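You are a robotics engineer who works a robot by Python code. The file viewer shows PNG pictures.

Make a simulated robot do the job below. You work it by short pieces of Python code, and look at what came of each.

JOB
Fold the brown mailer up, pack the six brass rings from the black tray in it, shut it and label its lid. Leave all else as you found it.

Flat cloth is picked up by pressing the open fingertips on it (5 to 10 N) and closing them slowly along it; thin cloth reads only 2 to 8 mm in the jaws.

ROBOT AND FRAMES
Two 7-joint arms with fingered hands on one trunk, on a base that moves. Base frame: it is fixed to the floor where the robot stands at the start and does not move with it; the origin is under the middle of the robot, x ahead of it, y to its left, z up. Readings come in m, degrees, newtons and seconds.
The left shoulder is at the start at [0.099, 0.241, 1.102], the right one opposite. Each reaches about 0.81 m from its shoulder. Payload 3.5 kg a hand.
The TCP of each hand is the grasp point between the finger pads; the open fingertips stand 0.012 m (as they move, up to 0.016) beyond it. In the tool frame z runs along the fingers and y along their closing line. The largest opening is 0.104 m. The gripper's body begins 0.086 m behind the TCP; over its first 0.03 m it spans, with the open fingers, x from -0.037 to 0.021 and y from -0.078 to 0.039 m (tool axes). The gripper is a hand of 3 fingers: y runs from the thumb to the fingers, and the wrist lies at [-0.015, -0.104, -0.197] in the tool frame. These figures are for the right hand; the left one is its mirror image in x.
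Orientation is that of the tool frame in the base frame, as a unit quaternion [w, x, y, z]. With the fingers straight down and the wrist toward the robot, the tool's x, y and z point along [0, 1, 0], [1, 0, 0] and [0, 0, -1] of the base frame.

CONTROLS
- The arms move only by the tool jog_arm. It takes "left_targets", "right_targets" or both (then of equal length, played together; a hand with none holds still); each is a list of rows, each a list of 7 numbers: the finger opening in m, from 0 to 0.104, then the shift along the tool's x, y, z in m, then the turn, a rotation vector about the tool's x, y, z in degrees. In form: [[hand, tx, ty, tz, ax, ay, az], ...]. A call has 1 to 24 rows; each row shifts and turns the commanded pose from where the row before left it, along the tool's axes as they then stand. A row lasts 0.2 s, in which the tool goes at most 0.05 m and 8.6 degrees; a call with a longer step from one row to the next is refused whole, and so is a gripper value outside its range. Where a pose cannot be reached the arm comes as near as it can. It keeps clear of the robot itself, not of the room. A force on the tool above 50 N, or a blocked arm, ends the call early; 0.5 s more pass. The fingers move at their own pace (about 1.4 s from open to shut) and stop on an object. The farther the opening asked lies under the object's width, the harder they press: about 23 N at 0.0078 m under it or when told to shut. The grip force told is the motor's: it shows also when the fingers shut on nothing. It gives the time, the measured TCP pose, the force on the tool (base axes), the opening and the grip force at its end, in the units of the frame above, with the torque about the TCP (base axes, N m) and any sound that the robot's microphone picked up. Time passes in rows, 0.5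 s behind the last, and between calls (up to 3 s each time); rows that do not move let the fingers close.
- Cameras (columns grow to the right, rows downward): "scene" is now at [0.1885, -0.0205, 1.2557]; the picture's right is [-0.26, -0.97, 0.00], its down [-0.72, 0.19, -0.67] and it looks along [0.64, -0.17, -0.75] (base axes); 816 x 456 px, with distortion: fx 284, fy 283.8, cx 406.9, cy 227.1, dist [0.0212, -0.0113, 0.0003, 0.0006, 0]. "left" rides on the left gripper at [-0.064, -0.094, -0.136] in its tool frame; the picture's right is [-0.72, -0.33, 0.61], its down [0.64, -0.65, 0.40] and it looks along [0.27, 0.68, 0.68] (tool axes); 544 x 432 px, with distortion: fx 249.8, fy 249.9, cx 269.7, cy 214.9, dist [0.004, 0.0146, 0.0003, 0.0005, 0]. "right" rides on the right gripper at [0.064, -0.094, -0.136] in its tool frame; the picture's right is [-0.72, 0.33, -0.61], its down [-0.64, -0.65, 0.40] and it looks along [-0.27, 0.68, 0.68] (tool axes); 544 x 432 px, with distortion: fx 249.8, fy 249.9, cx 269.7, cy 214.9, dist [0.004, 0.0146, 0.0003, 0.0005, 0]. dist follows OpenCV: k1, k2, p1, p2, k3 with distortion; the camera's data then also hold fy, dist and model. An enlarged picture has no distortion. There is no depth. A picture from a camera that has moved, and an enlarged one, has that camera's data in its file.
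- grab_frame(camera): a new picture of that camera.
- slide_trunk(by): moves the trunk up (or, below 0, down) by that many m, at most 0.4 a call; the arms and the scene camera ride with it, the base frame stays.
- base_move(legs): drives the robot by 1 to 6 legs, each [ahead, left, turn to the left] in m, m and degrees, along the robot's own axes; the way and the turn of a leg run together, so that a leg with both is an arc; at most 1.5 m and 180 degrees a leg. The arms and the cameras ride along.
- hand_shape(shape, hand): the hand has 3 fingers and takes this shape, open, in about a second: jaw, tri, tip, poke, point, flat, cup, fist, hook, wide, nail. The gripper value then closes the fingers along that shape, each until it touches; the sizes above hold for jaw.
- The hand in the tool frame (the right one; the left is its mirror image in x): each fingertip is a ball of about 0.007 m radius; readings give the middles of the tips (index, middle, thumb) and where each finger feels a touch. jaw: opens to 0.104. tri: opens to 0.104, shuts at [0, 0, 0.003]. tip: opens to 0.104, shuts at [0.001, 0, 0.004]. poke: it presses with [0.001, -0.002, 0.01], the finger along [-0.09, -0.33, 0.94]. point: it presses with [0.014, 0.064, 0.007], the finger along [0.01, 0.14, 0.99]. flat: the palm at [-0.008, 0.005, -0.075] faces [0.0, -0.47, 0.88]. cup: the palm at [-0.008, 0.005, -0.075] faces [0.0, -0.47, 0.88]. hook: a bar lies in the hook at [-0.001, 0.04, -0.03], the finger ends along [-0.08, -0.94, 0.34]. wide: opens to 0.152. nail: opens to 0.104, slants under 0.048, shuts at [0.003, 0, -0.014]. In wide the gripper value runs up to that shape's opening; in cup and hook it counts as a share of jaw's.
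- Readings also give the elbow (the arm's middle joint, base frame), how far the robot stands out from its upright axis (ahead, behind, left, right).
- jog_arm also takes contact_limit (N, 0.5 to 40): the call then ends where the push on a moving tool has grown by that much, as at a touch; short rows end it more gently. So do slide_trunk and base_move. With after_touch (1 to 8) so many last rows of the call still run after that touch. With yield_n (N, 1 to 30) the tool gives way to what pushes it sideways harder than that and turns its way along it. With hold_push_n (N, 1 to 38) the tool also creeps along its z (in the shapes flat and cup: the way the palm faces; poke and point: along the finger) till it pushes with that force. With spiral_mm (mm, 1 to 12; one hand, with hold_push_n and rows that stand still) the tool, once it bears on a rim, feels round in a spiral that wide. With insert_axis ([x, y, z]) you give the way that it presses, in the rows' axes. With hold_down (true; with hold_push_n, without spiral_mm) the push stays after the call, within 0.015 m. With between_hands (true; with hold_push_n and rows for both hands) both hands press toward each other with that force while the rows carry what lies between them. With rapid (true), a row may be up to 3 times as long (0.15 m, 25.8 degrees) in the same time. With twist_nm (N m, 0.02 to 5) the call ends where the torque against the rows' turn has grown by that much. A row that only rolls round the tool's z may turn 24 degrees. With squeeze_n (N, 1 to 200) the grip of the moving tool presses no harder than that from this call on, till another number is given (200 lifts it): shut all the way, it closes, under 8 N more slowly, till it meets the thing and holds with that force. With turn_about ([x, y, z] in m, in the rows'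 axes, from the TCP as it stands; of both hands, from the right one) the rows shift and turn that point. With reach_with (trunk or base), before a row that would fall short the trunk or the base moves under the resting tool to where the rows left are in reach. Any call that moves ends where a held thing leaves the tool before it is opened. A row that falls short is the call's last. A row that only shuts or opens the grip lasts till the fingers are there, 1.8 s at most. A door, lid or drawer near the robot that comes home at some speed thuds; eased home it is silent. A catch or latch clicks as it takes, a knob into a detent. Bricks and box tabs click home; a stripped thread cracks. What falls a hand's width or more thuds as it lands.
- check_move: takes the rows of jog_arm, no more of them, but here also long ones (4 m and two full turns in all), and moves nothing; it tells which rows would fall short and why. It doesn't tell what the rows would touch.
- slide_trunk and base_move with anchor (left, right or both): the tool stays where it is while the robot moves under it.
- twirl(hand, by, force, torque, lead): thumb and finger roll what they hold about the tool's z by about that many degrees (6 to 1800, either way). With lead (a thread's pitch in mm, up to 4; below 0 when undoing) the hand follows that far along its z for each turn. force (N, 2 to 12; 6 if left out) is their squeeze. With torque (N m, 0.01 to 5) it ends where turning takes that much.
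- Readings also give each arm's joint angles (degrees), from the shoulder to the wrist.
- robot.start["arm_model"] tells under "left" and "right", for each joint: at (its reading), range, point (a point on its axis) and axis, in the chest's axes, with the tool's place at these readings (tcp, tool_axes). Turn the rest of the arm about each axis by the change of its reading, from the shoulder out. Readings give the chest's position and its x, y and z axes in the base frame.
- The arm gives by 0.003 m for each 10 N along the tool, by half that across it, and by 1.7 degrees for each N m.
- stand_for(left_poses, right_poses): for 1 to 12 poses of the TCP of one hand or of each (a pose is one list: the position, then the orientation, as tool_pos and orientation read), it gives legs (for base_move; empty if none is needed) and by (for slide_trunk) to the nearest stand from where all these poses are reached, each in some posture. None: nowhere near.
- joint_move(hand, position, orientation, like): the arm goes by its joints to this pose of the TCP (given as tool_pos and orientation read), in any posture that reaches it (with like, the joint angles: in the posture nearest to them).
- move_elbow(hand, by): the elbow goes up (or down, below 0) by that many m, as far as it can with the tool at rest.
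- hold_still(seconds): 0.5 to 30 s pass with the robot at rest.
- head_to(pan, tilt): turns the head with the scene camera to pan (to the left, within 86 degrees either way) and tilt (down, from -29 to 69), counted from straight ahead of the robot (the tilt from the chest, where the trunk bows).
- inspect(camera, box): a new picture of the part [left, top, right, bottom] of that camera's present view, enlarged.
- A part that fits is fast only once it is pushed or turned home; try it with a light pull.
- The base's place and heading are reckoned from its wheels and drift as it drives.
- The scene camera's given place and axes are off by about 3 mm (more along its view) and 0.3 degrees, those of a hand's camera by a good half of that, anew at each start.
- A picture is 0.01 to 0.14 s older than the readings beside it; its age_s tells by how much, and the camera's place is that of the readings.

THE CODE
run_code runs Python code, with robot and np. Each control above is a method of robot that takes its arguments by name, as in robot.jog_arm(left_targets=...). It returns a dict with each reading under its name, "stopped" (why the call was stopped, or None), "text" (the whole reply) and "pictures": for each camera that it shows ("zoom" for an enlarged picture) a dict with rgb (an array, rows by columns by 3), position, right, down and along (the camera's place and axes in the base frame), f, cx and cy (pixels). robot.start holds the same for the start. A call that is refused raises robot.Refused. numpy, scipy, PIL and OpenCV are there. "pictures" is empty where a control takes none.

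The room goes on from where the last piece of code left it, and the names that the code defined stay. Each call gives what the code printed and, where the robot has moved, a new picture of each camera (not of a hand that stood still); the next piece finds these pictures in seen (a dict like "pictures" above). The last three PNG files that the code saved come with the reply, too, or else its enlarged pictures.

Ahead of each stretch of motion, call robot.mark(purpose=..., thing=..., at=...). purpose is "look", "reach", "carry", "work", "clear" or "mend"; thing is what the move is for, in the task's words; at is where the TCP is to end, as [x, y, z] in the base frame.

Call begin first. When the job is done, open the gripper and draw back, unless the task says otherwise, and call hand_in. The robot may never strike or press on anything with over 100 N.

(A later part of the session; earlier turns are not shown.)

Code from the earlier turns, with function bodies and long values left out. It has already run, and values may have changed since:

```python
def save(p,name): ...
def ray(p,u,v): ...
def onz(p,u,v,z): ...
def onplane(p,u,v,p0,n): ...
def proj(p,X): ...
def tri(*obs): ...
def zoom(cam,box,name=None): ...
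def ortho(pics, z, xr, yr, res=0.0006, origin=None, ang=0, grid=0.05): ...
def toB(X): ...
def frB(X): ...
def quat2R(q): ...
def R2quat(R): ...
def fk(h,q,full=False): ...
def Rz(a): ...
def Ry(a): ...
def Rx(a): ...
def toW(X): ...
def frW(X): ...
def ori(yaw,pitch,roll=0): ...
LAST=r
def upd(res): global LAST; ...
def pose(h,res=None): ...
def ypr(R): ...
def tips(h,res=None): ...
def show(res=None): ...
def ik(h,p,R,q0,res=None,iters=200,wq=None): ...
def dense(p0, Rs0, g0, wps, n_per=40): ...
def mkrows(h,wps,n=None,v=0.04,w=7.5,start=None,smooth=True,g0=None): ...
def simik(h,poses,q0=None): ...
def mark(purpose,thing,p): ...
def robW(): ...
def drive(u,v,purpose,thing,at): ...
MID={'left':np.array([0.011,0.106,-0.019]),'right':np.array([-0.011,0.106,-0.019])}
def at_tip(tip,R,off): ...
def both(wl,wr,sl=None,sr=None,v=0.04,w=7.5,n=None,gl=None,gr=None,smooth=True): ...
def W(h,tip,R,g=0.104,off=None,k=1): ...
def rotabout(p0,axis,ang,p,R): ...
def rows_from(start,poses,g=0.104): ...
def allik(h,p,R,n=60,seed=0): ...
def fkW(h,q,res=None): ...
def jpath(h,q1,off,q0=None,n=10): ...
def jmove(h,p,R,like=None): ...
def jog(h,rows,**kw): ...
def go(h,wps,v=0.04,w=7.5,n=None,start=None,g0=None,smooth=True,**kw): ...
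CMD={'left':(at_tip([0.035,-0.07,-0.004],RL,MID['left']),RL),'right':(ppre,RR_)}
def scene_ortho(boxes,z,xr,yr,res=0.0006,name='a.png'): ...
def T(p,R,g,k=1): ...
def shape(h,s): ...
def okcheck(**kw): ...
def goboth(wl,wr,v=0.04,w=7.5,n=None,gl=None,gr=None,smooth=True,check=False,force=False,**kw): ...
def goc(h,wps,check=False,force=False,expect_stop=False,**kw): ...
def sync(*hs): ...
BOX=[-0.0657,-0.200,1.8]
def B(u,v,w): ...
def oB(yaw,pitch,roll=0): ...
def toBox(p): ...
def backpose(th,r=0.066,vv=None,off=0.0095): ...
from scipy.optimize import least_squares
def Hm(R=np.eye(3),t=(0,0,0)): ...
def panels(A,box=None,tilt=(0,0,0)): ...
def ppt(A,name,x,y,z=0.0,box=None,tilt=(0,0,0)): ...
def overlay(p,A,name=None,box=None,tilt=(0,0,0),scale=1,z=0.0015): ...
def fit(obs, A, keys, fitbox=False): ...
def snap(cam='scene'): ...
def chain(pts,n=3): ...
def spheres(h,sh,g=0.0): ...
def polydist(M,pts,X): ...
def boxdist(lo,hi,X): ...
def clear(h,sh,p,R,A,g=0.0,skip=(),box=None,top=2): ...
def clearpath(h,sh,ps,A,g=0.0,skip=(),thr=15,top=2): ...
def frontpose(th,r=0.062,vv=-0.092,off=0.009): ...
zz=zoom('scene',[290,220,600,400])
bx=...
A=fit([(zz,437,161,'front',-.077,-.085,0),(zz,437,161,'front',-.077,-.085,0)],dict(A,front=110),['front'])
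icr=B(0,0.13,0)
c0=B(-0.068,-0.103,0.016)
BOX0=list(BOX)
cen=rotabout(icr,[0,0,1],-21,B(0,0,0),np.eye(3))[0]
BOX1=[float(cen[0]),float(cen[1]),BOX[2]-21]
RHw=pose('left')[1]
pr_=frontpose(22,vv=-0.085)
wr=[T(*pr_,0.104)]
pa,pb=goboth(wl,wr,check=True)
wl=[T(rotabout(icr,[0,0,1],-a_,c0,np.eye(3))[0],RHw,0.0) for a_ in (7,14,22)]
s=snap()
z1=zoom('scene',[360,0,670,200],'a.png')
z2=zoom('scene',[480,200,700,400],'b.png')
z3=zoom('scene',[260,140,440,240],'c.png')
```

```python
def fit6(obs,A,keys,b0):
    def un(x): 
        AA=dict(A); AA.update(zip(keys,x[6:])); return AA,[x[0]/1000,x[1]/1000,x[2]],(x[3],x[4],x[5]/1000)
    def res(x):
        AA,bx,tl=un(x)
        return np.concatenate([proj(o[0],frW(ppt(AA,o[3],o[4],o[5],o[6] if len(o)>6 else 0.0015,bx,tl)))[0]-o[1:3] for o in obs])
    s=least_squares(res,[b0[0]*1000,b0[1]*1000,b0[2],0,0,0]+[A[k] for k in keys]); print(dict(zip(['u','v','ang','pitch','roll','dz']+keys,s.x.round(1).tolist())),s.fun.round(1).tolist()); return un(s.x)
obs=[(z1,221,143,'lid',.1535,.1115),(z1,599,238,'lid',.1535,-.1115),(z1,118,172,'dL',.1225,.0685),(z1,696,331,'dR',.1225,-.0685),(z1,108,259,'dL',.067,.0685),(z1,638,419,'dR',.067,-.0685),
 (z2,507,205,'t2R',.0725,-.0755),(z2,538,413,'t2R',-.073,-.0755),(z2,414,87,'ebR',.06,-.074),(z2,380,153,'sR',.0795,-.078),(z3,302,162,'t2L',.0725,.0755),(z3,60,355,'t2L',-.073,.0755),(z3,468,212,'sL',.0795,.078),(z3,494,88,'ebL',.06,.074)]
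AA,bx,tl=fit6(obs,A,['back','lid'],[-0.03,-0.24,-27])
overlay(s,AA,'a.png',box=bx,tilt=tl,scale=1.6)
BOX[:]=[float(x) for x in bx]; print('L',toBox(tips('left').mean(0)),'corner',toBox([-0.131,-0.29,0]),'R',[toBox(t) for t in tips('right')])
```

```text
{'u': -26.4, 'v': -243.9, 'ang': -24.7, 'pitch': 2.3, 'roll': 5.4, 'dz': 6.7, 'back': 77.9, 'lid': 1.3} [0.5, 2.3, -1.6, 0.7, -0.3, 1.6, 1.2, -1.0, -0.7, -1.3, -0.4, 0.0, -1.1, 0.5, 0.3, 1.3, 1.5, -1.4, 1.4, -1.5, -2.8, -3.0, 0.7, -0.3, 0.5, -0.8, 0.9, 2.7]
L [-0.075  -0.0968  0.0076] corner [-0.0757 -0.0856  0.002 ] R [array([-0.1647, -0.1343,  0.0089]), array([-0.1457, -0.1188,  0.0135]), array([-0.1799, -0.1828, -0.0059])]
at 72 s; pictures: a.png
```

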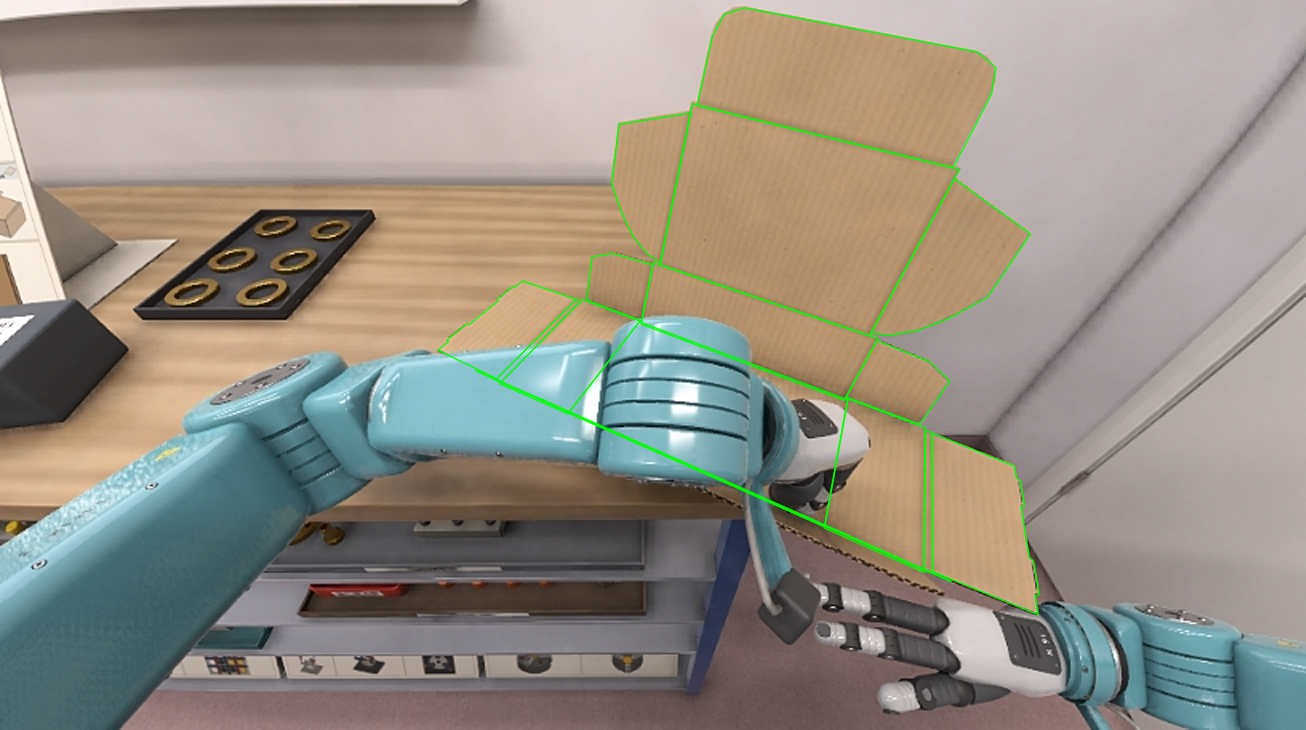

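```python
mark('clear','brown mailer',pose('left')[0]+[0,0,0.12])
upd(robot.slide_trunk(by=0.12,anchor='right')); show(); print(LAST['chest position'],LAST['chest axes'],LAST['trunk travel left (down, up)'])
def shoulders(): return [toW(np.array(LAST['chest axes']).T@[0.02,s*0.2405,0]+LAST['chest position']).round(3) for s in (1,-1)]
print(shoulders())
```

```text
t 74.7 stopped None []
left p [-0.1396 -0.303   0.1256] ypr [-58.4   4.6  -0.3] F [-0.2 -0.2 -0.1] w 0.0003 23.1 jaw q [67.2, 3.9, -65.9, 113.4, 43.9, -85.4, 34.0]
   tips [[-0.1457, -0.3054, 0.1232], [-0.1298, -0.3011, 0.1226], [-0.1374, -0.3039, 0.1256]] []
right p [-0.2285 -0.3438 -0.0829] ypr [81.3 48.7  0. ] F [ 0.7 -0.3  0.2] w 0.096 0.0 flat q [28.8, 63.8, -79.2, 94.9, 0.2, 51.4, 32.2]
   tips [[-0.2333, -0.2975, 0.0056], [-0.2096, -0.2913, 0.0101], [-0.2674, -0.3353, -0.0092]] []
[0.1787, -0.4668, 1.231] [[0.9841, -0.1402, -0.1092], [0.141, 0.99, 0.0], [0.1081, -0.0154, 0.994]] [-0.324, 0.43]
[array([-0.452,  0.063,  0.323]), array([-0.455, -0.418,  0.323])]
at 75 s; pictures: scene, left
```

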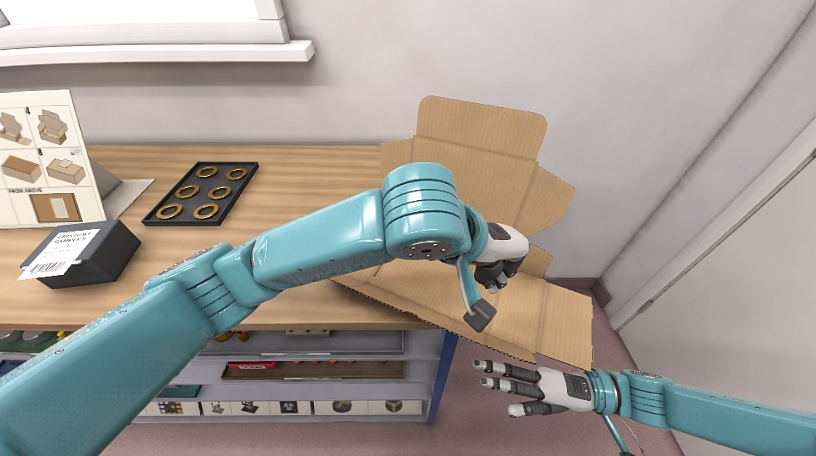

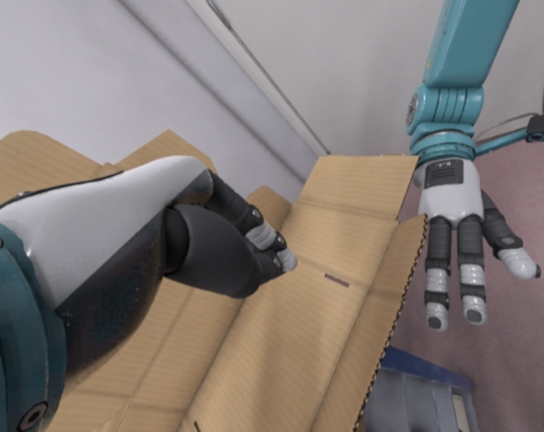

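```python
s=snap(); sl=snap('left'); z1=zoom('scene',[370,85,600,250],'a.png'); z2=zoom('scene',[420,235,640,385],'b.png'); z3=zoom('left',[220,130,460,400],'c.png')
```

```text
at 75 s; pictures: a.png, b.png, c.png
```

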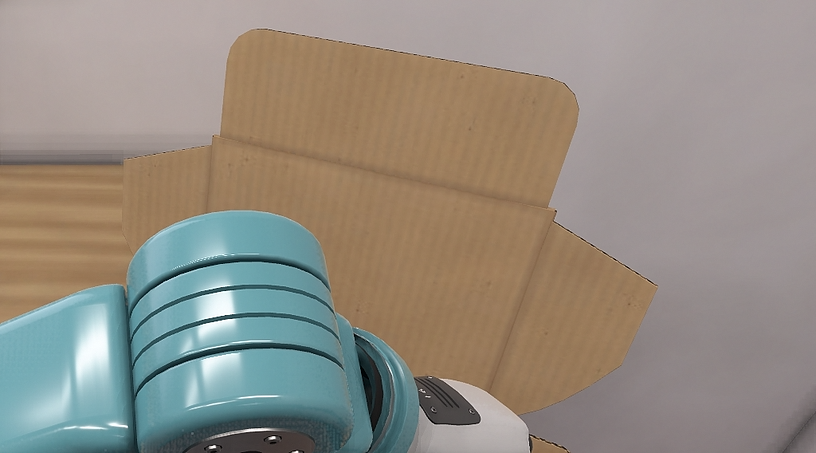

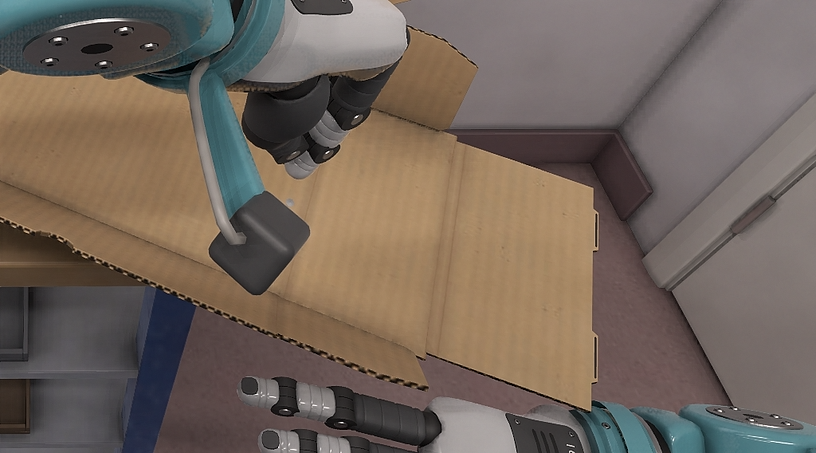

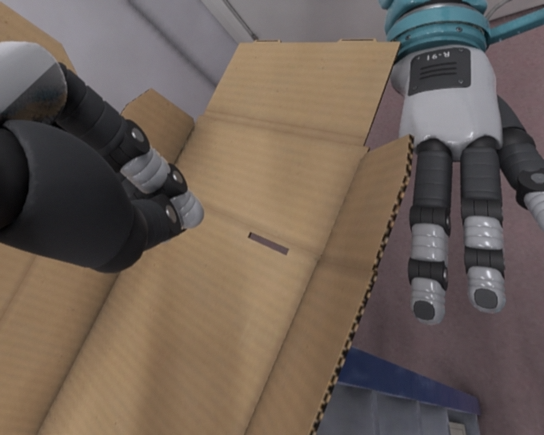

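```python
obs=[(z1,213,136,'lid',.1535,.1115),(z1,556,210,'lid',.1535,-.1115),(z1,124,159,'dL',.1225,.0685),(z1,657,286,'dR',.1225,-.0685),(z1,622,366,'dR',.067,-.0685),
 (z2,593,188,'t2R',.0725,-.0755),(z2,591,407,'t2R',-.073,-.0755),(z2,477,67,'ebR',.06,-.074),(z2,456,135,'sR',.0795,-.078),(z2,426,386,'efR',-.06,-.074),
 (z3,240,43,'t2R',.0725,-.0755),(z3,398,42,'t2R',-.073,-.0755),(z3,268,244,'base',-.0415,-.1165),(z3,410,136,'efR',-.06,-.074),(z3,366,147,'sR',-.08,-.078),(z3,151,89,'ebR',.06,-.074)]
AA,bx,tl=fit6(obs,A,['back','lid','front','sR'],BOX)
A,bx=fit(obs,A,['back','lid','front','sR'],True); BOX[:]=[float(x) for x in bx]
overlay(s,A,'a.png',scale=1.6); overlay(sl,A,'b.png',scale=1.6)
```

```text
{'u': -28.9, 'v': -242.1, 'ang': -25.3, 'pitch': -0.3, 'roll': 0.1, 'dz': 2.6, 'back': 78.4, 'lid': -0.6, 'front': 48.9, 'sR': 1.2} [1.2, -0.6, -1.1, 0.9, 0.3, 0.1, -0.1, 1.1, -1.7, -0.5, -0.2, -0.1, -1.1, 4.7, -0.2, 2.0, 0.1, -0.1, 0.4, 2.7, -3.7, -0.8, -0.8, -1.2, -3.3, -0.1, -2.2, -1.1, -0.8, -0.3, -3.2, -0.2]
{'back': 77.3, 'lid': 0.4, 'front': 48.3, 'sR': 1.5, 'u_mm': -28.2, 'v_mm': -243.1, 'ang': -25.2} res [3.6, 2.1, -1.9, 2.5, 3.2, 2.6, -1.7, 1.9, -2.7, -0.2, -0.6, 0.1, -0.8, 3.7, -0.7, 2.1, -0.0, 0.8, 0.5, 3.0, -3.5, -0.2, -1.9, -1.0, -2.8, -0.6, -2.7, -0.5, -1.5, -0.4, -2.7, 0.9]
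at 75 s; pictures: a.png, b.png
```

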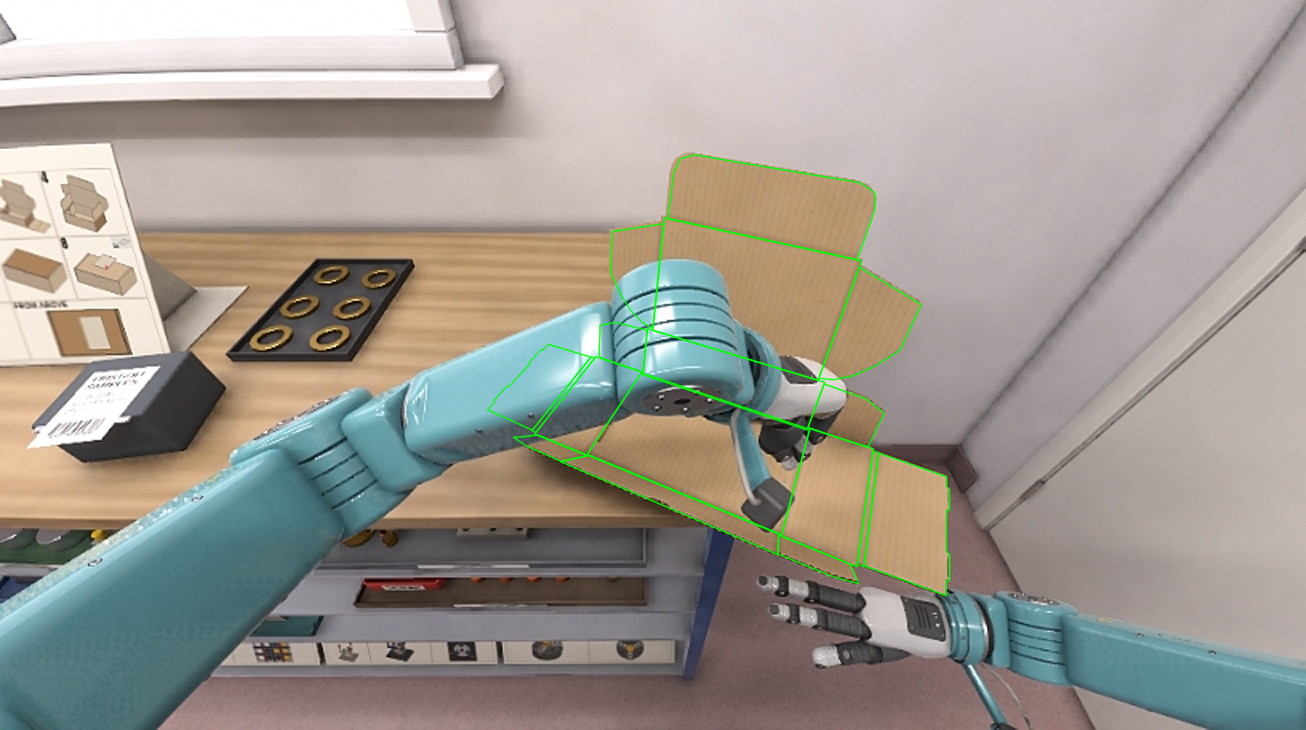

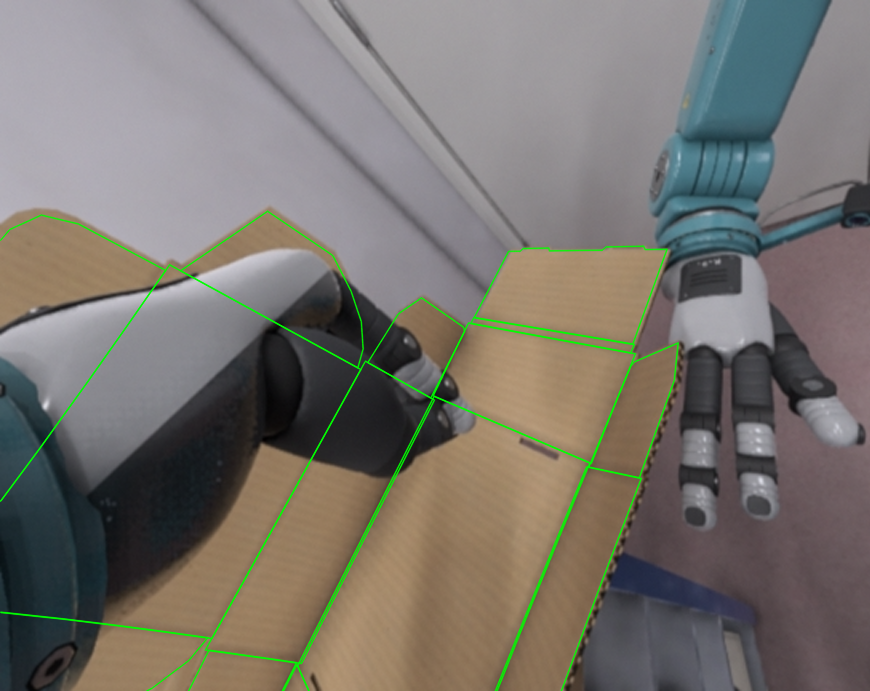

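```python
A.update(back=78,lid=-0.5,front=49,sR=0); BOX[:]=[-0.0285,-0.2425,-25.3]; W0=-0.001; sync()
def frontpose(th,r=0.062,vv=-0.06,off=0.009):
    tip=rotabout(B(-0.079,0,-0.0015),Rz(BOX[2])@[0,1,0],th,B(-0.079-r,vv,-0.0015-off),np.eye(3))[0]
    R=oB(np.interp(th,[30,90,142],[80,78,72]),np.interp(th,[0,70,142],[50,47,27])); return at_tip(tip,R,MID['right']),R
RH=oB(-55,5); pH=B(0.03,0.04,0)
wl=[T(B(0.0,0.01,0.085),oB(-48,5),0.0),T(pH+[0,0,0.04],RH,0.0),T(pH+[0,0,0.013],RH,0.0,k=2)]
wr=[W('right',B(-0.16,-0.11,0.016),oB(84,49)),T(*frontpose(32),0.104)]
pa,pb=goboth(wl,wr,check=True); clearpath('left','jaw',pa,A,skip=('base','bench'),thr=20); clearpath('right','flat',pb,A,thr=15)
for th in (49,70,90,110,130,142): print(th,clear('right','flat',*frontpose(th),dict(A,front=th),top=3),clear('left','jaw',pH+[0,0,0.009],RH,dict(A,front=th),skip=('base','bench')))
goc('right',wr+[T(*frontpose(t),0.104) for t in (60,90,120,142)],check=True)
```

```text
7 rows True
49 [(0, 'front', 'mid'), (7, 'efR', 'mid'), (47, 't2R', 'wrist')] [(20, 'back', 'mid'), (26, 'lid', 'mid')]
70 [(0, 'front', 'mid'), (9, 'efR', 'mid'), (33, 't2R', 'wrist')] [(20, 'back', 'mid'), (26, 'lid', 'mid')]
90 [(0, 'front', 'mid'), (11, 'efR', 'mid'), (29, 't2R', 'wrist')] [(20, 'back', 'mid'), (26, 'lid', 'mid')]
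110 [(1, 'front', 'mid'), (16, 'efR', 'mid'), (34, 't2R', 'wrist')] [(20, 'back', 'mid'), (26, 'lid', 'mid')]
130 [(1, 'front', 'mid'), (22, 'efR', 'mid'), (38, 't2R', 'wrist')] [(20, 'back', 'mid'), (26, 'front', 'thumb')]
142 [(1, 'front', 'mid'), (25, 'efR', 'mid'), (33, 'base', 'idx')] [(19, 'front', 'thumb'), (20, 'back', 'mid')]
9 rows True
at 75 s; pictures: scene
```

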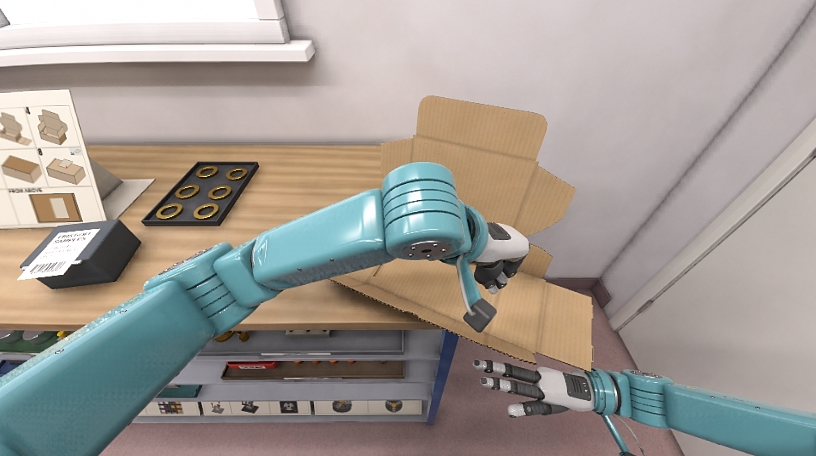

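```python
mark('reach','front wall of the brown mailer',wr[-1][0])
goboth(wl,wr)
mark('work','base of the brown mailer',pH+[0,0,0.009])
jog('left',[[0.0]+[0.0]*6]*4,hold_push_n=26,hold_down=True); show()
s=snap(); overlay(zoom('scene',[320,180,620,380]),A,'a.png')
```

```text
t 77.6 stopped None []
left p [ 0.0177 -0.2234  0.0067] ypr [-80.1   5.9   0.6] F [-3.7  5.1 23.6] w 0.0003 22.8 jaw q [63.2, 10.4, -59.1, 69.9, 75.0, -62.0, -36.8]
   tips [[0.0115, -0.222, 0.0045], [0.0279, -0.2223, 0.005], [0.0199, -0.2238, 0.0067]] [('left_mean force', [-1.2, 2.73, 11.19])]
right p [-0.22   -0.2769 -0.0706] ypr [54.8 48.9  0.1] F [0.4 0.4 0. ] w 0.096 0.1 flat q [1.1, 57.3, -58.6, 113.6, 36.1, 25.2, -10.1]
   tips [[-0.2037, -0.2335, 0.018], [-0.1797, -0.2385, 0.0225], [-0.251, -0.2521, 0.0031]] [('right_mean force', [0.0, 0.29, 0.1])]
at 78 s; pictures: scene, right, left, a.png
```

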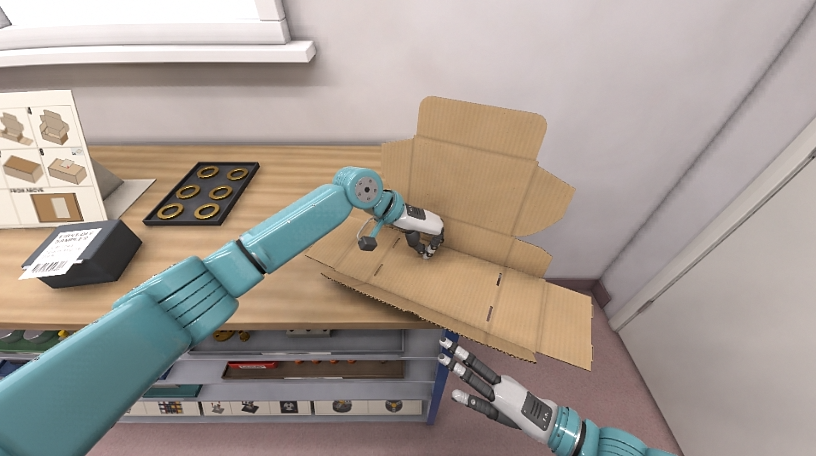

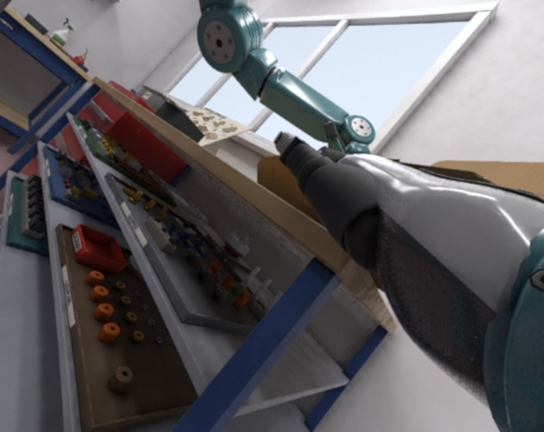

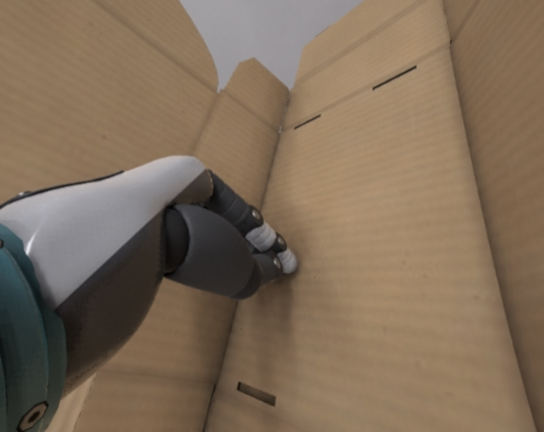

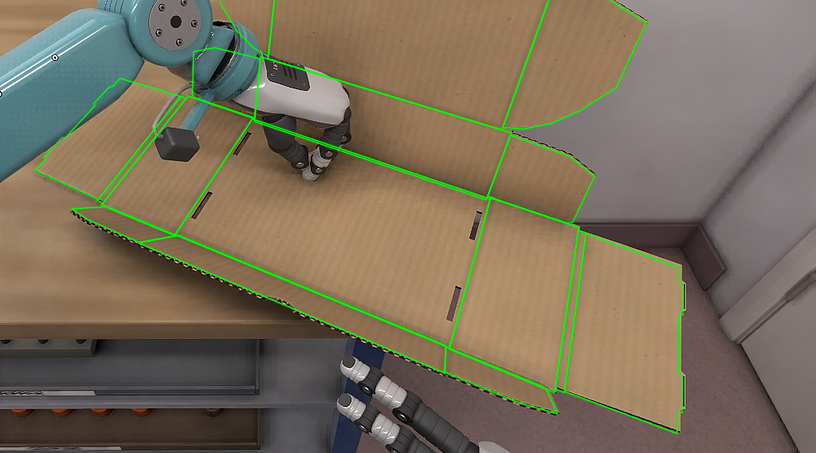

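```python
wr=[T(*frontpose(t),0.104) for t in (45,60,75,90,105)]
mark('work','front wall of the brown mailer',frontpose(142)[0])
goc('right',wr,v=0.009,w=5); show()
overlay(zoom('scene',[320,180,620,380]),dict(A,front=105),'a.png')
```

```text
t 79.9 stopped None []
left p [ 0.0189 -0.2233  0.0074] ypr [-80.1   6.    0.6] F [-1.9  4.1 24.3] w 0.0003 23.0 jaw q [63.2, 10.3, -59.0, 69.8, 75.0, -62.0, -36.9]
   tips [[0.0127, -0.222, 0.0052], [0.0291, -0.2222, 0.0057], [0.0211, -0.2237, 0.0074]] []
right p [-0.1764 -0.3141 -0.0189] ypr [51.4 37.2 -0.4] F [-3.9  1.  -1.3] w 0.096 0.0 flat q [-7.2, 62.4, -34.4, 128.5, 50.2, -1.2, -13.8]
   tips [[-0.1477, -0.258, 0.0587], [-0.125, -0.2621, 0.059], [-0.1973, -0.2756, 0.0525]] [('right_touch', [None, [-0.0137, 0.106, -0.018], None])]
at 80 s; pictures: scene, right, a.png
```

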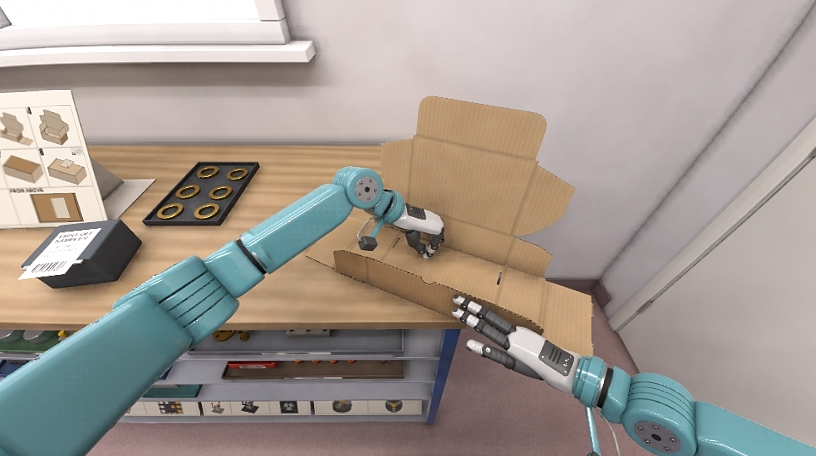

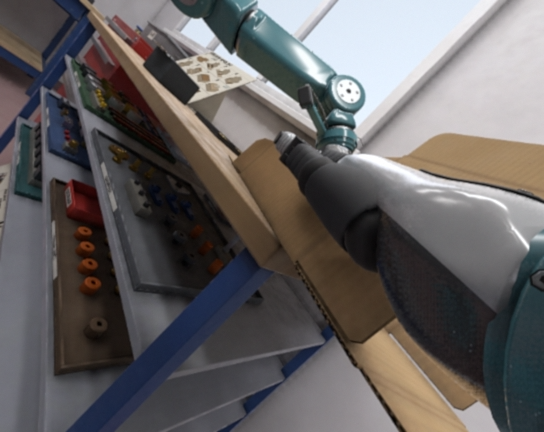

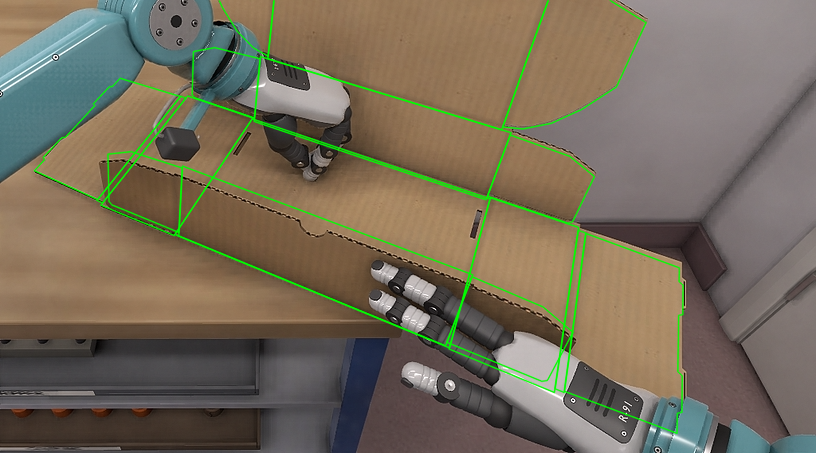

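```python
wr=[T(*frontpose(t),0.104) for t in (120,135,145)]
rows,ps=mkrows('right',wr,v=0.010,w=5,start=CMD['right']); rows+=[[0.104]+[0.0]*6]*3
assert okcheck(right_targets=rows)
mark('work','front wall of the brown mailer',wr[-1][0])
jog('right',rows); CMD['right']=(wr[-1][0],wr[-1][1]); show()
overlay(zoom('scene',[320,180,620,380]),dict(A,front=140),'a.png')
wr=[T(*frontpose(t),0.104) for t in (130,110,90)]+[W('right',B(-0.115,-0.08,0.075),oB(78,42)),W('right',B(-0.15,-0.15,0.10),oB(80,42))]
mark('clear','front wall of the brown mailer',wr[-1][0])
goc('right',wr,v=0.025); show()
zz=zoom('scene',[320,180,620,380]); overlay(zz,dict(A,front=90),'b.png')
```

```text
t 81.8 stopped None []
left p [ 0.019  -0.2233  0.0075] ypr [-80.    6.2   0.6] F [-0.3  2.5 26. ] w 0.0003 23.2 jaw q [63.0, 10.3, -59.0, 69.7, 75.0, -61.8, -37.1]
   tips [[0.0128, -0.222, 0.0053], [0.0292, -0.2222, 0.0058], [0.0212, -0.2237, 0.0075]] [('left_mean force', [-0.05, 2.86, 24.68])]
right p [-0.1528 -0.335  -0.0205] ypr [47.3 27.8 -0.6] F [-3.7  3.4  1.6] w 0.096 0.1 flat q [-10.2, 53.4, -20.0, 130.5, 49.6, -24.0, -12.4]
   tips [[-0.1121, -0.2724, 0.0459], [-0.0873, -0.2792, 0.0498], [-0.1632, -0.2865, 0.047]] [('right_mean force', [-2.96, 3.6, 1.42]), ('right_touch', [None, [-0.0154, 0.1082, -0.0185], None])]
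t 84.5 stopped None []
left p [ 0.019  -0.2234  0.0074] ypr [-80.1   6.2   0.6] F [-0.5  3.2 26.1] w 0.0003 23.2 jaw q [63.1, 10.4, -59.0, 69.8, 75.0, -61.8, -37.1]
   tips [[0.0128, -0.2221, 0.0052], [0.0292, -0.2223, 0.0057], [0.0212, -0.2238, 0.0074]] []
right p [-0.2765 -0.3611  0.0163] ypr [54.9 42.1 -0.1] F [-0.1 -0.1 -0.6] w 0.096 0.2 flat q [-25.3, 90.9, -41.4, 136.0, 57.3, 35.6, -24.7]
   tips [[-0.2547, -0.3092, 0.0989], [-0.2302, -0.3141, 0.1016], [-0.3028, -0.3291, 0.0891]] []
at 84 s; pictures: scene, right, a.png, b.png
```

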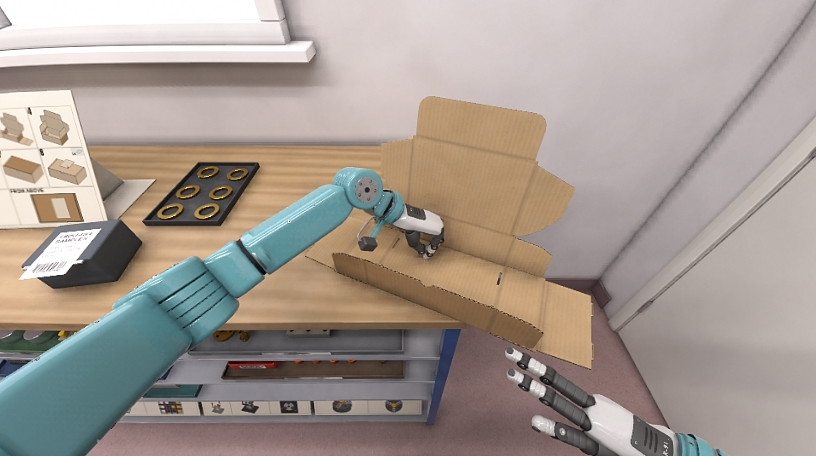

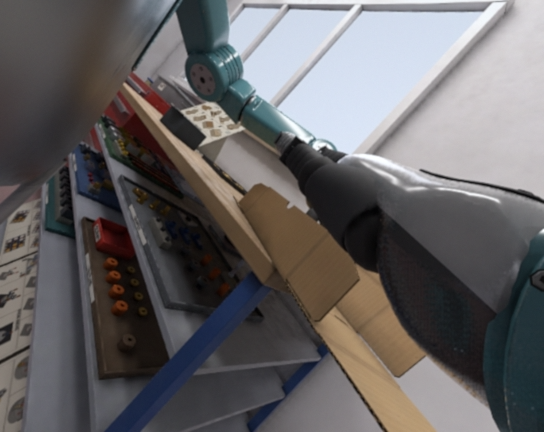

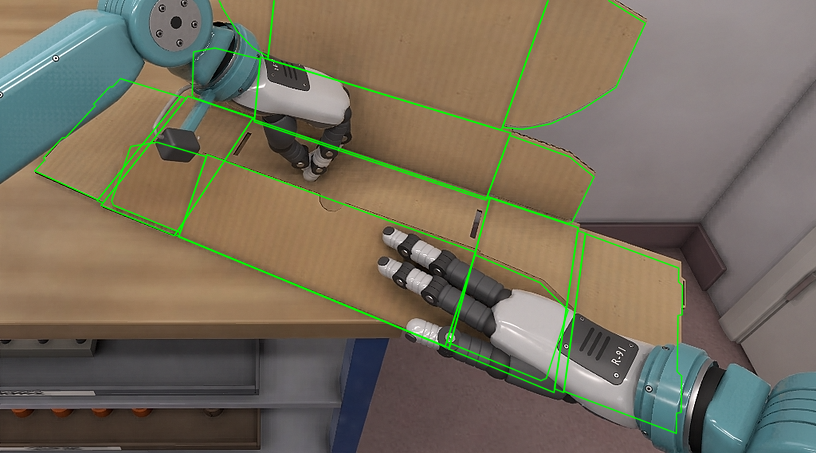

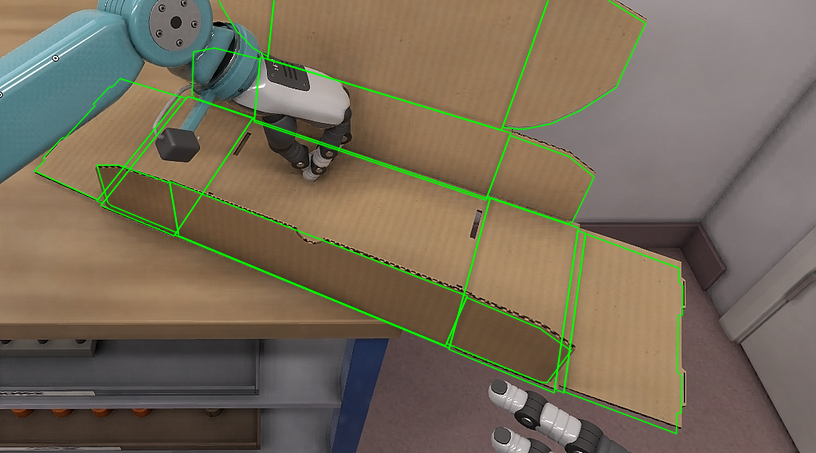

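```python
A.update(front=88)
def contact_pose(h,sh,g,A,name,x,y,R,d0=0.05,side=-1,gap=0.0,ref=(0,0,0)):
    # put the tool point ref at (x,y) of the panel, and bring it along the panel's normal until the hand touches
    M,pts=panels(A)[name]; names,X=spheres(h,sh,g); ref=np.array(ref,float); d=d0
    for it in range(400):
        p=(M@[x,y,side*d,1])[:3]-R@ref; dd=polydist(M,pts,X[:,:3]@R.T+p)-X[:,3]
        if dd.min()-gap<2e-4 or d<-0.01: break
        d-=max(1e-4,(dd.min()-gap)*0.8)
    return p,names[dd.argmin()],d
RE=oB(90,42)
def earpose(name,al,R,h='right',r=0.056,ht=0.04,gap=0.0):
    sgn=1 if name[-1]=='L' else -1; x=ht if name[1]=='b' else -ht
    AA=dict(A); AA[name]=al
    return contact_pose(h,'jaw',0.0,AA,name,x,sgn*r,R,gap=gap)
for name in ('efR','ebR'):
    for al in (0,20,45,70,90,110,130):
        p,part,d=earpose(name,al,RE); AA=dict(A); AA[name]=al
        if name=='ebR': AA['efR']=85
        print(name,al,toBox(p).round(3),part,round(d,3),clear('right','jaw',p,RE,AA,skip=(name,),top=3))
```

```text
efR 0 [-0.103 -0.176  0.038] mid 0.023 [(30, 'sR', 'thumb'), (34, 't1R', 'thumb'), (36, 't2R', 'thumb')]
efR 20 [-0.083 -0.18   0.038] mid 0.024 [(23, 'sR', 'thumb'), (26, 't1R', 'thumb'), (27, 't2R', 'thumb')]
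efR 45 [-0.057 -0.175  0.039] mid 0.023 [(24, 'sR', 'thumb'), (27, 't1R', 'thumb'), (29, 't2R', 'thumb')]
efR 70 [-0.035 -0.158  0.04 ] mid 0.02 [(25, 'sR', 'thumb'), (34, 't1R', 'thumb'), (37, 't2R', 'thumb')]
efR 90 [-0.024 -0.136  0.04 ] mid 0.017 [(25, 'sR', 'thumb'), (30, 'base', 'thumb'), (41, 'front', 'idx')]
efR 110 [-0.022 -0.117  0.041] idx 0.018 [(25, 'base', 'thumb'), (25, 'sR', 'thumb'), (41, 'front', 'idx')]
efR 130 [-0.026 -0.098  0.04 ] idx 0.018 [(25, 'base', 'thumb'), (28, 'sR', 'thumb'), (37, 'front', 'idx')]
ebR 0 [ 0.112 -0.176  0.032] idx 0.026 [(20, 'dR', 'mid'), (32, 'sR', 'thumb'), (37, 't1R', 'thumb')]
ebR 20 [ 0.09  -0.18   0.037] idx 0.024 [(18, 'dR', 'mid'), (23, 'sR', 'thumb'), (27, 't1R', 'thumb')]
ebR 45 [ 0.063 -0.175  0.043] idx 0.022 [(24, 'dR', 'mid'), (28, 'sR', 'thumb'), (31, 't1R', 'thumb')]
ebR 70 [ 0.041 -0.156  0.047] idx 0.018 [(32, 'sR', 'thumb'), (36, 'dR', 'mid'), (37, 'back', 'mid')]
ebR 90 [ 0.032 -0.136  0.049] mid 0.017 [(23, 'efR', 'idx'), (34, 'sR', 'thumb'), (38, 'back', 'mid')]
ebR 110 [ 0.028 -0.119  0.05 ] mid 0.02 [(22, 'efR', 'idx'), (35, 'base', 'thumb'), (35, 'sR', 'thumb')]
ebR 130 [ 0.031 -0.1    0.049] mid 0.021 [(27, 'efR', 'thumb'), (34, 'base', 'thumb'), (37, 'sR', 'thumb')]
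at 84 s; pictures: none, as the robot has not moved
```

```python
mark('reach','right front ear of the brown mailer',earpose('efR',0,RE,gap=0.012)[0])
shape('right','jaw'); sync('right')
p0=earpose('efR',0,RE,gap=0.014)[0]
wr=[T(p0,RE,0.0)]
ps=goc('right',wr,n=7,g0=0.104,check=True); clearpath('right','jaw',ps,A,g=np.linspace(0.104,0,8)[1:],thr=12)
rows,_=mkrows('right',wr,n=7,g0=0.104,start=CMD['right'])
w2=[T(earpose('efR',al,RE)[0],RE,0.0) for al in (0,25,50,75,95,115,132)]
rows2,ps2=mkrows('right',w2,v=0.014,start=(p0,RE)); print(len(rows2)); assert okcheck(right_targets=rows+rows2)
jog('right',rows,squeeze_n=200); CMD['right']=(p0,RE)
mark('work','right front ear of the brown mailer',w2[-1][0])
goc('right',w2,v=0.014); show()
zz=zoom('scene',[420,200,620,350]); overlay(zz,dict(A,efR=132),'a.png')
```

```text
7 rows True
12
t 90.3 stopped None []
left p [ 0.019  -0.2235  0.0074] ypr [-80.1   6.2   0.6] F [-0.5  3.  25.4] w 0.0003 22.9 jaw q [63.1, 10.4, -59.0, 69.8, 75.0, -61.8, -37.1]
   tips [[0.0128, -0.2222, 0.0052], [0.0292, -0.2224, 0.0057], [0.0212, -0.2239, 0.0074]] []
right p [-0.0916 -0.3189  0.0377] ypr [64.6 42.2  0.1] F [-0.3 -1.  -0.2] w 0.0 22.8 jaw q [35.1, 65.8, -59.2, 112.8, -21.0, 20.2, 75.3]
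   tips [[-0.0944, -0.3134, 0.0361], [-0.0809, -0.3225, 0.0358], [-0.0907, -0.3197, 0.0351]] []
at 90 s; pictures: scene, right, a.png
```

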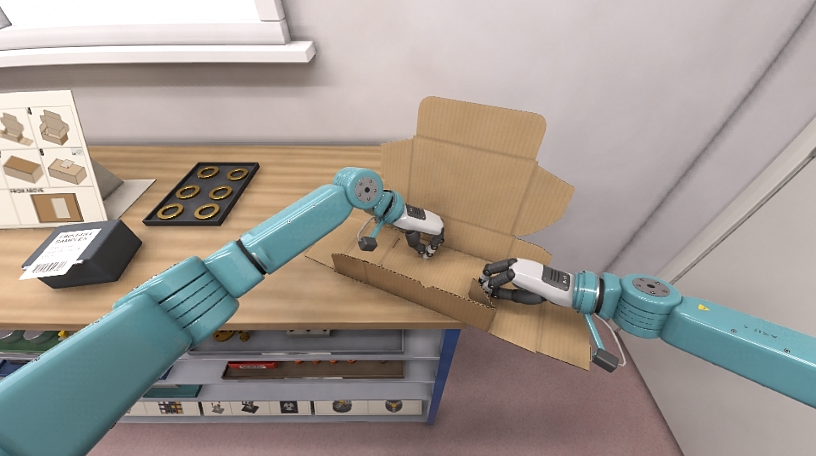

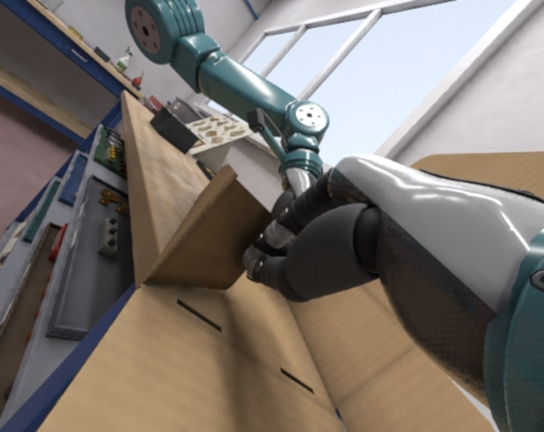

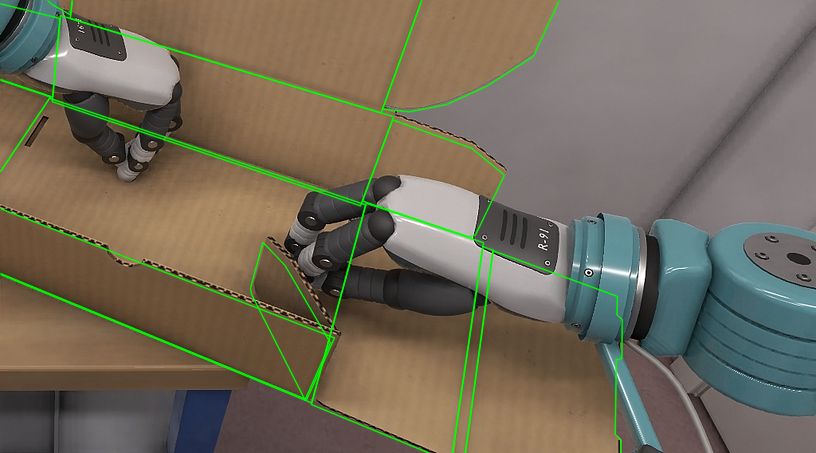

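```python
A.update(efR=84)
w1=[T(B(-0.02,-0.15,0.043),RE,0.0),T(B(0.03,-0.222,0.045),RE,0.0),T(B(0.10,-0.232,0.036),RE,0.0),T(B(0.126,-0.20,0.032),RE,0.0),T(earpose('ebR',0,RE,gap=0.008)[0],RE,0.0)]
ps=goc('right',w1,v=0.03,check=True); clearpath('right','jaw',ps,A,thr=12)
w2=[T(earpose('ebR',al,RE)[0],RE,0.0) for al in (0,25,50,75,95,115,136)]
goc('right',w1+w2,v=0.03,check=True)
mark('reach','right back ear of the brown mailer',w1[-1][0])
goc('right',w1,v=0.03)
mark('work','right back ear of the brown mailer',w2[-1][0])
goc('right',w2,v=0.014); show()
zz=zoom('scene',[420,200,620,350]); overlay(zz,dict(A,ebR=132),'a.png')
```

```text
10 rows True
   right 0 [(-8, 'efR', 'idx'), (27, 'base', 'thumb')]
   right 1 [(7, 'efR', 'mid'), (28, 'sR', 'thumb')]
   right 9 [(8, 'ebR', 'idx'), (23, 'dR', 'idx')]
15 rows True
t 95.4 stopped None []
left p [ 0.019  -0.2235  0.0074] ypr [-80.1   6.2   0.6] F [-1.1  2.2 25.8] w 0.0003 23.1 jaw q [63.1, 10.3, -59.0, 69.8, 75.0, -61.8, -37.1]
   tips [[0.0128, -0.2222, 0.0052], [0.0292, -0.2224, 0.0057], [0.0212, -0.2239, 0.0074]] []
right p [-0.0382 -0.3444  0.0474] ypr [64.6 42.2  0.1] F [-0.9  0.1  1. ] w 0.0 23.1 jaw q [40.5, 61.5, -56.5, 100.9, -27.3, 29.5, 84.3]
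   tips [[-0.041, -0.3389, 0.0458], [-0.0277, -0.3486, 0.0456], [-0.0374, -0.3452, 0.0448]] [('right_touch', [None, [-0.0169, 0.0173, -0.0024], None])]
at 95 s; pictures: scene, right, a.png
```

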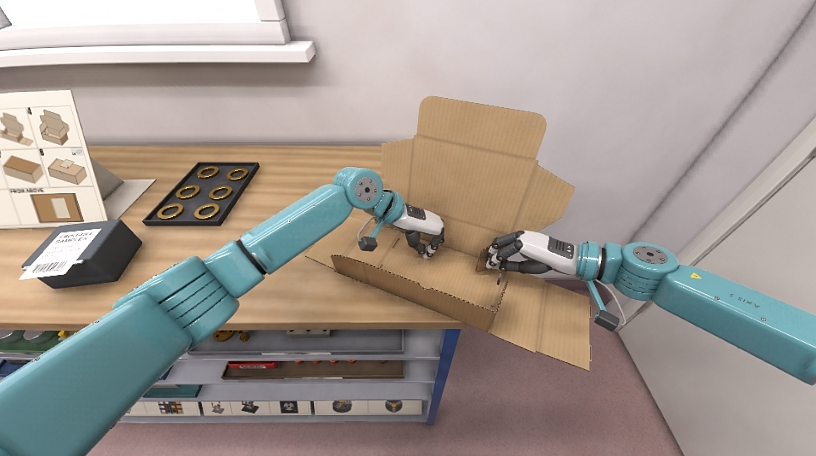

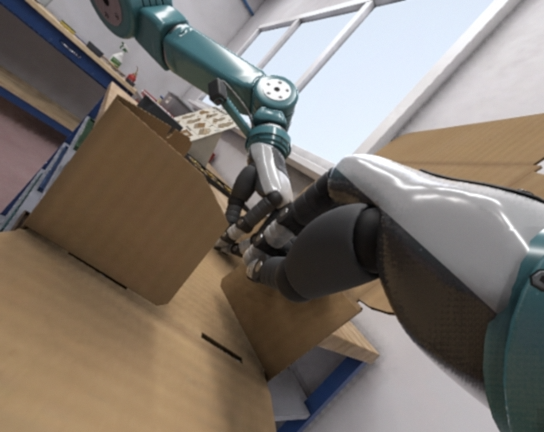

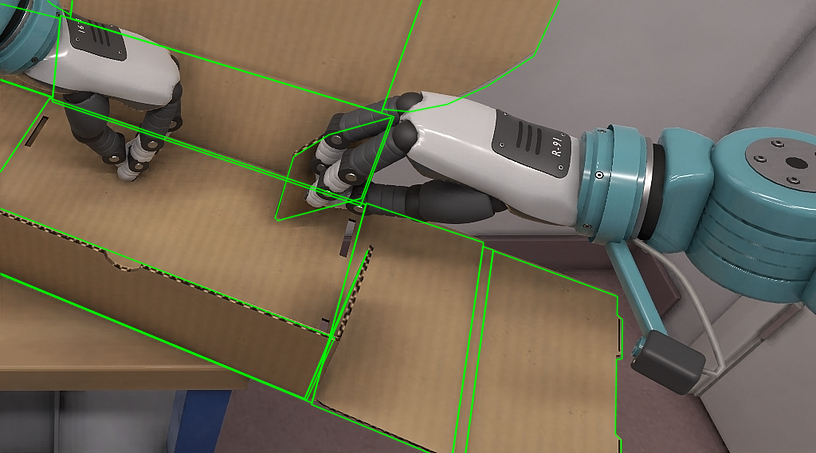

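```python
A.update(efR=80,ebR=84,front=85)
def sidepose(side,F,pitch=None,g=None,Tb=None,u=0.0,dyaw=0):
    # F, Tb: finger and thumb tip middles as (s outward from the side crease, w)
    sg=-1 if side=='R' else 1; F=np.array(F,float)
    if Tb is not None:
        d=F-np.array(Tb); g=np.linalg.norm(d)-0.0145; pitch=np.degrees(np.arctan2(d[1],-d[0]))
    R=oB(-sg*90+dyaw,pitch); tip=B(u,sg*(0.1225+F[0]),F[1])
    return (tip-R@np.array([0,g/2+0.007,0.0035]),R,float(g),1)
wa=[T(B(0.025,-0.17,0.055),RE,0.0),T(B(0.01,-0.26,0.06),oB(90,50),0.02),sidepose('R',(0.192,0.035),60,0.045),sidepose('R',(0.188,-0.028),70,0.07),sidepose('R',(0.134,-0.03),70,0.075)]
wb=[sidepose('R',F,70,0.075) for F in ((0.128,0.02),(0.105,0.07),(0.065,0.105))]+[sidepose('R',(0.015,0.119),68,0.075),sidepose('R',(-0.028,0.119),Tb=(0.009,0.045))]
wc=[sidepose('R',(-0.05,0.103),Tb=(0.009,0.045)),sidepose('R',(-0.058,0.08),Tb=(0.009,0.045)),sidepose('R',(-0.05,0.053),Tb=(0.009,0.043)),sidepose('R',(-0.036,0.042),Tb=(0.009,0.04))]
rows,ps=mkrows('right',wa,v=0.035,start=CMD['right'],g0=0.0); print(len(rows)); clearpath('right','jaw',ps,A,g=[r_[0] for r_ in rows],thr=14)
print(robot.check_move(right_targets=rows_from(CMD['right'],[(w_[0],w_[1]) for w_ in wa+wb+wc],0.05))['text'])
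for w_,(b_,f_) in zip(wb+wc,[(14,10),(35,25),(50,45),(57,75),(90,42),(90,78),(90,105),(90,130),(90,152)]):
    print(round(w_[2],3),ypr(w_[1]).round(0),clear('right','jaw',w_[0],w_[1],dict(A,sR=b_,t1R=f_/2,t2R=f_/2),g=w_[2],top=4))
```

```text
12
   right 0 [(-7, 'ebR', 'mid'), (26, 'efR', 'idx')]
   right 11 [(5, 't2R', 'mid'), (48, 't1R', 'mid')]
every row is in reach
right fingertips at the last pose, as now bent (base frame): [[0.549, -0.68, 0.943], [0.561, -0.691, 0.945], [0.551, -0.687, 0.945]]
0.075 [65. 70.  0.] [(7, 't2R', 'mid'), (37, 't1R', 'mid'), (43, 'sR', 'mid'), (109, 'efR', 'idx')]
0.075 [65. 70.  0.] [(12, 't2R', 'mid'), (34, 't1R', 'mid'), (40, 'sR', 'mid'), (86, 'efR', 'idx')]
0.075 [65. 70.  0.] [(7, 't2R', 'idx'), (34, 't1R', 'idx'), (40, 'sR', 'mid'), (60, 'ebR', 'mid')]
0.075 [65. 68.  0.] [(4, 't2R', 'idx'), (12, 'sR', 'thumb'), (16, 't1R', 'thumb'), (31, 'efR', 'thumb')]
0.068 [65. 63.  0.] [(-4, 't2R', 'mid'), (1, 'efR', 'thumb'), (1, 'sR', 'thumb'), (4, 'ebR', 'thumb')]
0.068 [65. 45.  0.] [(1, 'efR', 'thumb'), (1, 'sR', 'thumb'), (3, 't2R', 'mid'), (4, 'ebR', 'thumb')]
0.061 [65. 28.  0.] [(1, 'efR', 'thumb'), (1, 'sR', 'thumb'), (4, 'ebR', 'thumb'), (4, 't2R', 'mid')]
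0.045 [65. 10.  0.] [(-1, 't2R', 'mid'), (1, 'efR', 'thumb'), (1, 'sR', 'thumb'), (4, 'ebR', 'thumb')]
0.031 [65.  3.  0.] [(0, 'efR', 'thumb'), (1, 'sR', 'thumb'), (1, 't2R', 'mid'), (3, 'ebR', 'thumb')]
at 95 s; pictures: scene
```

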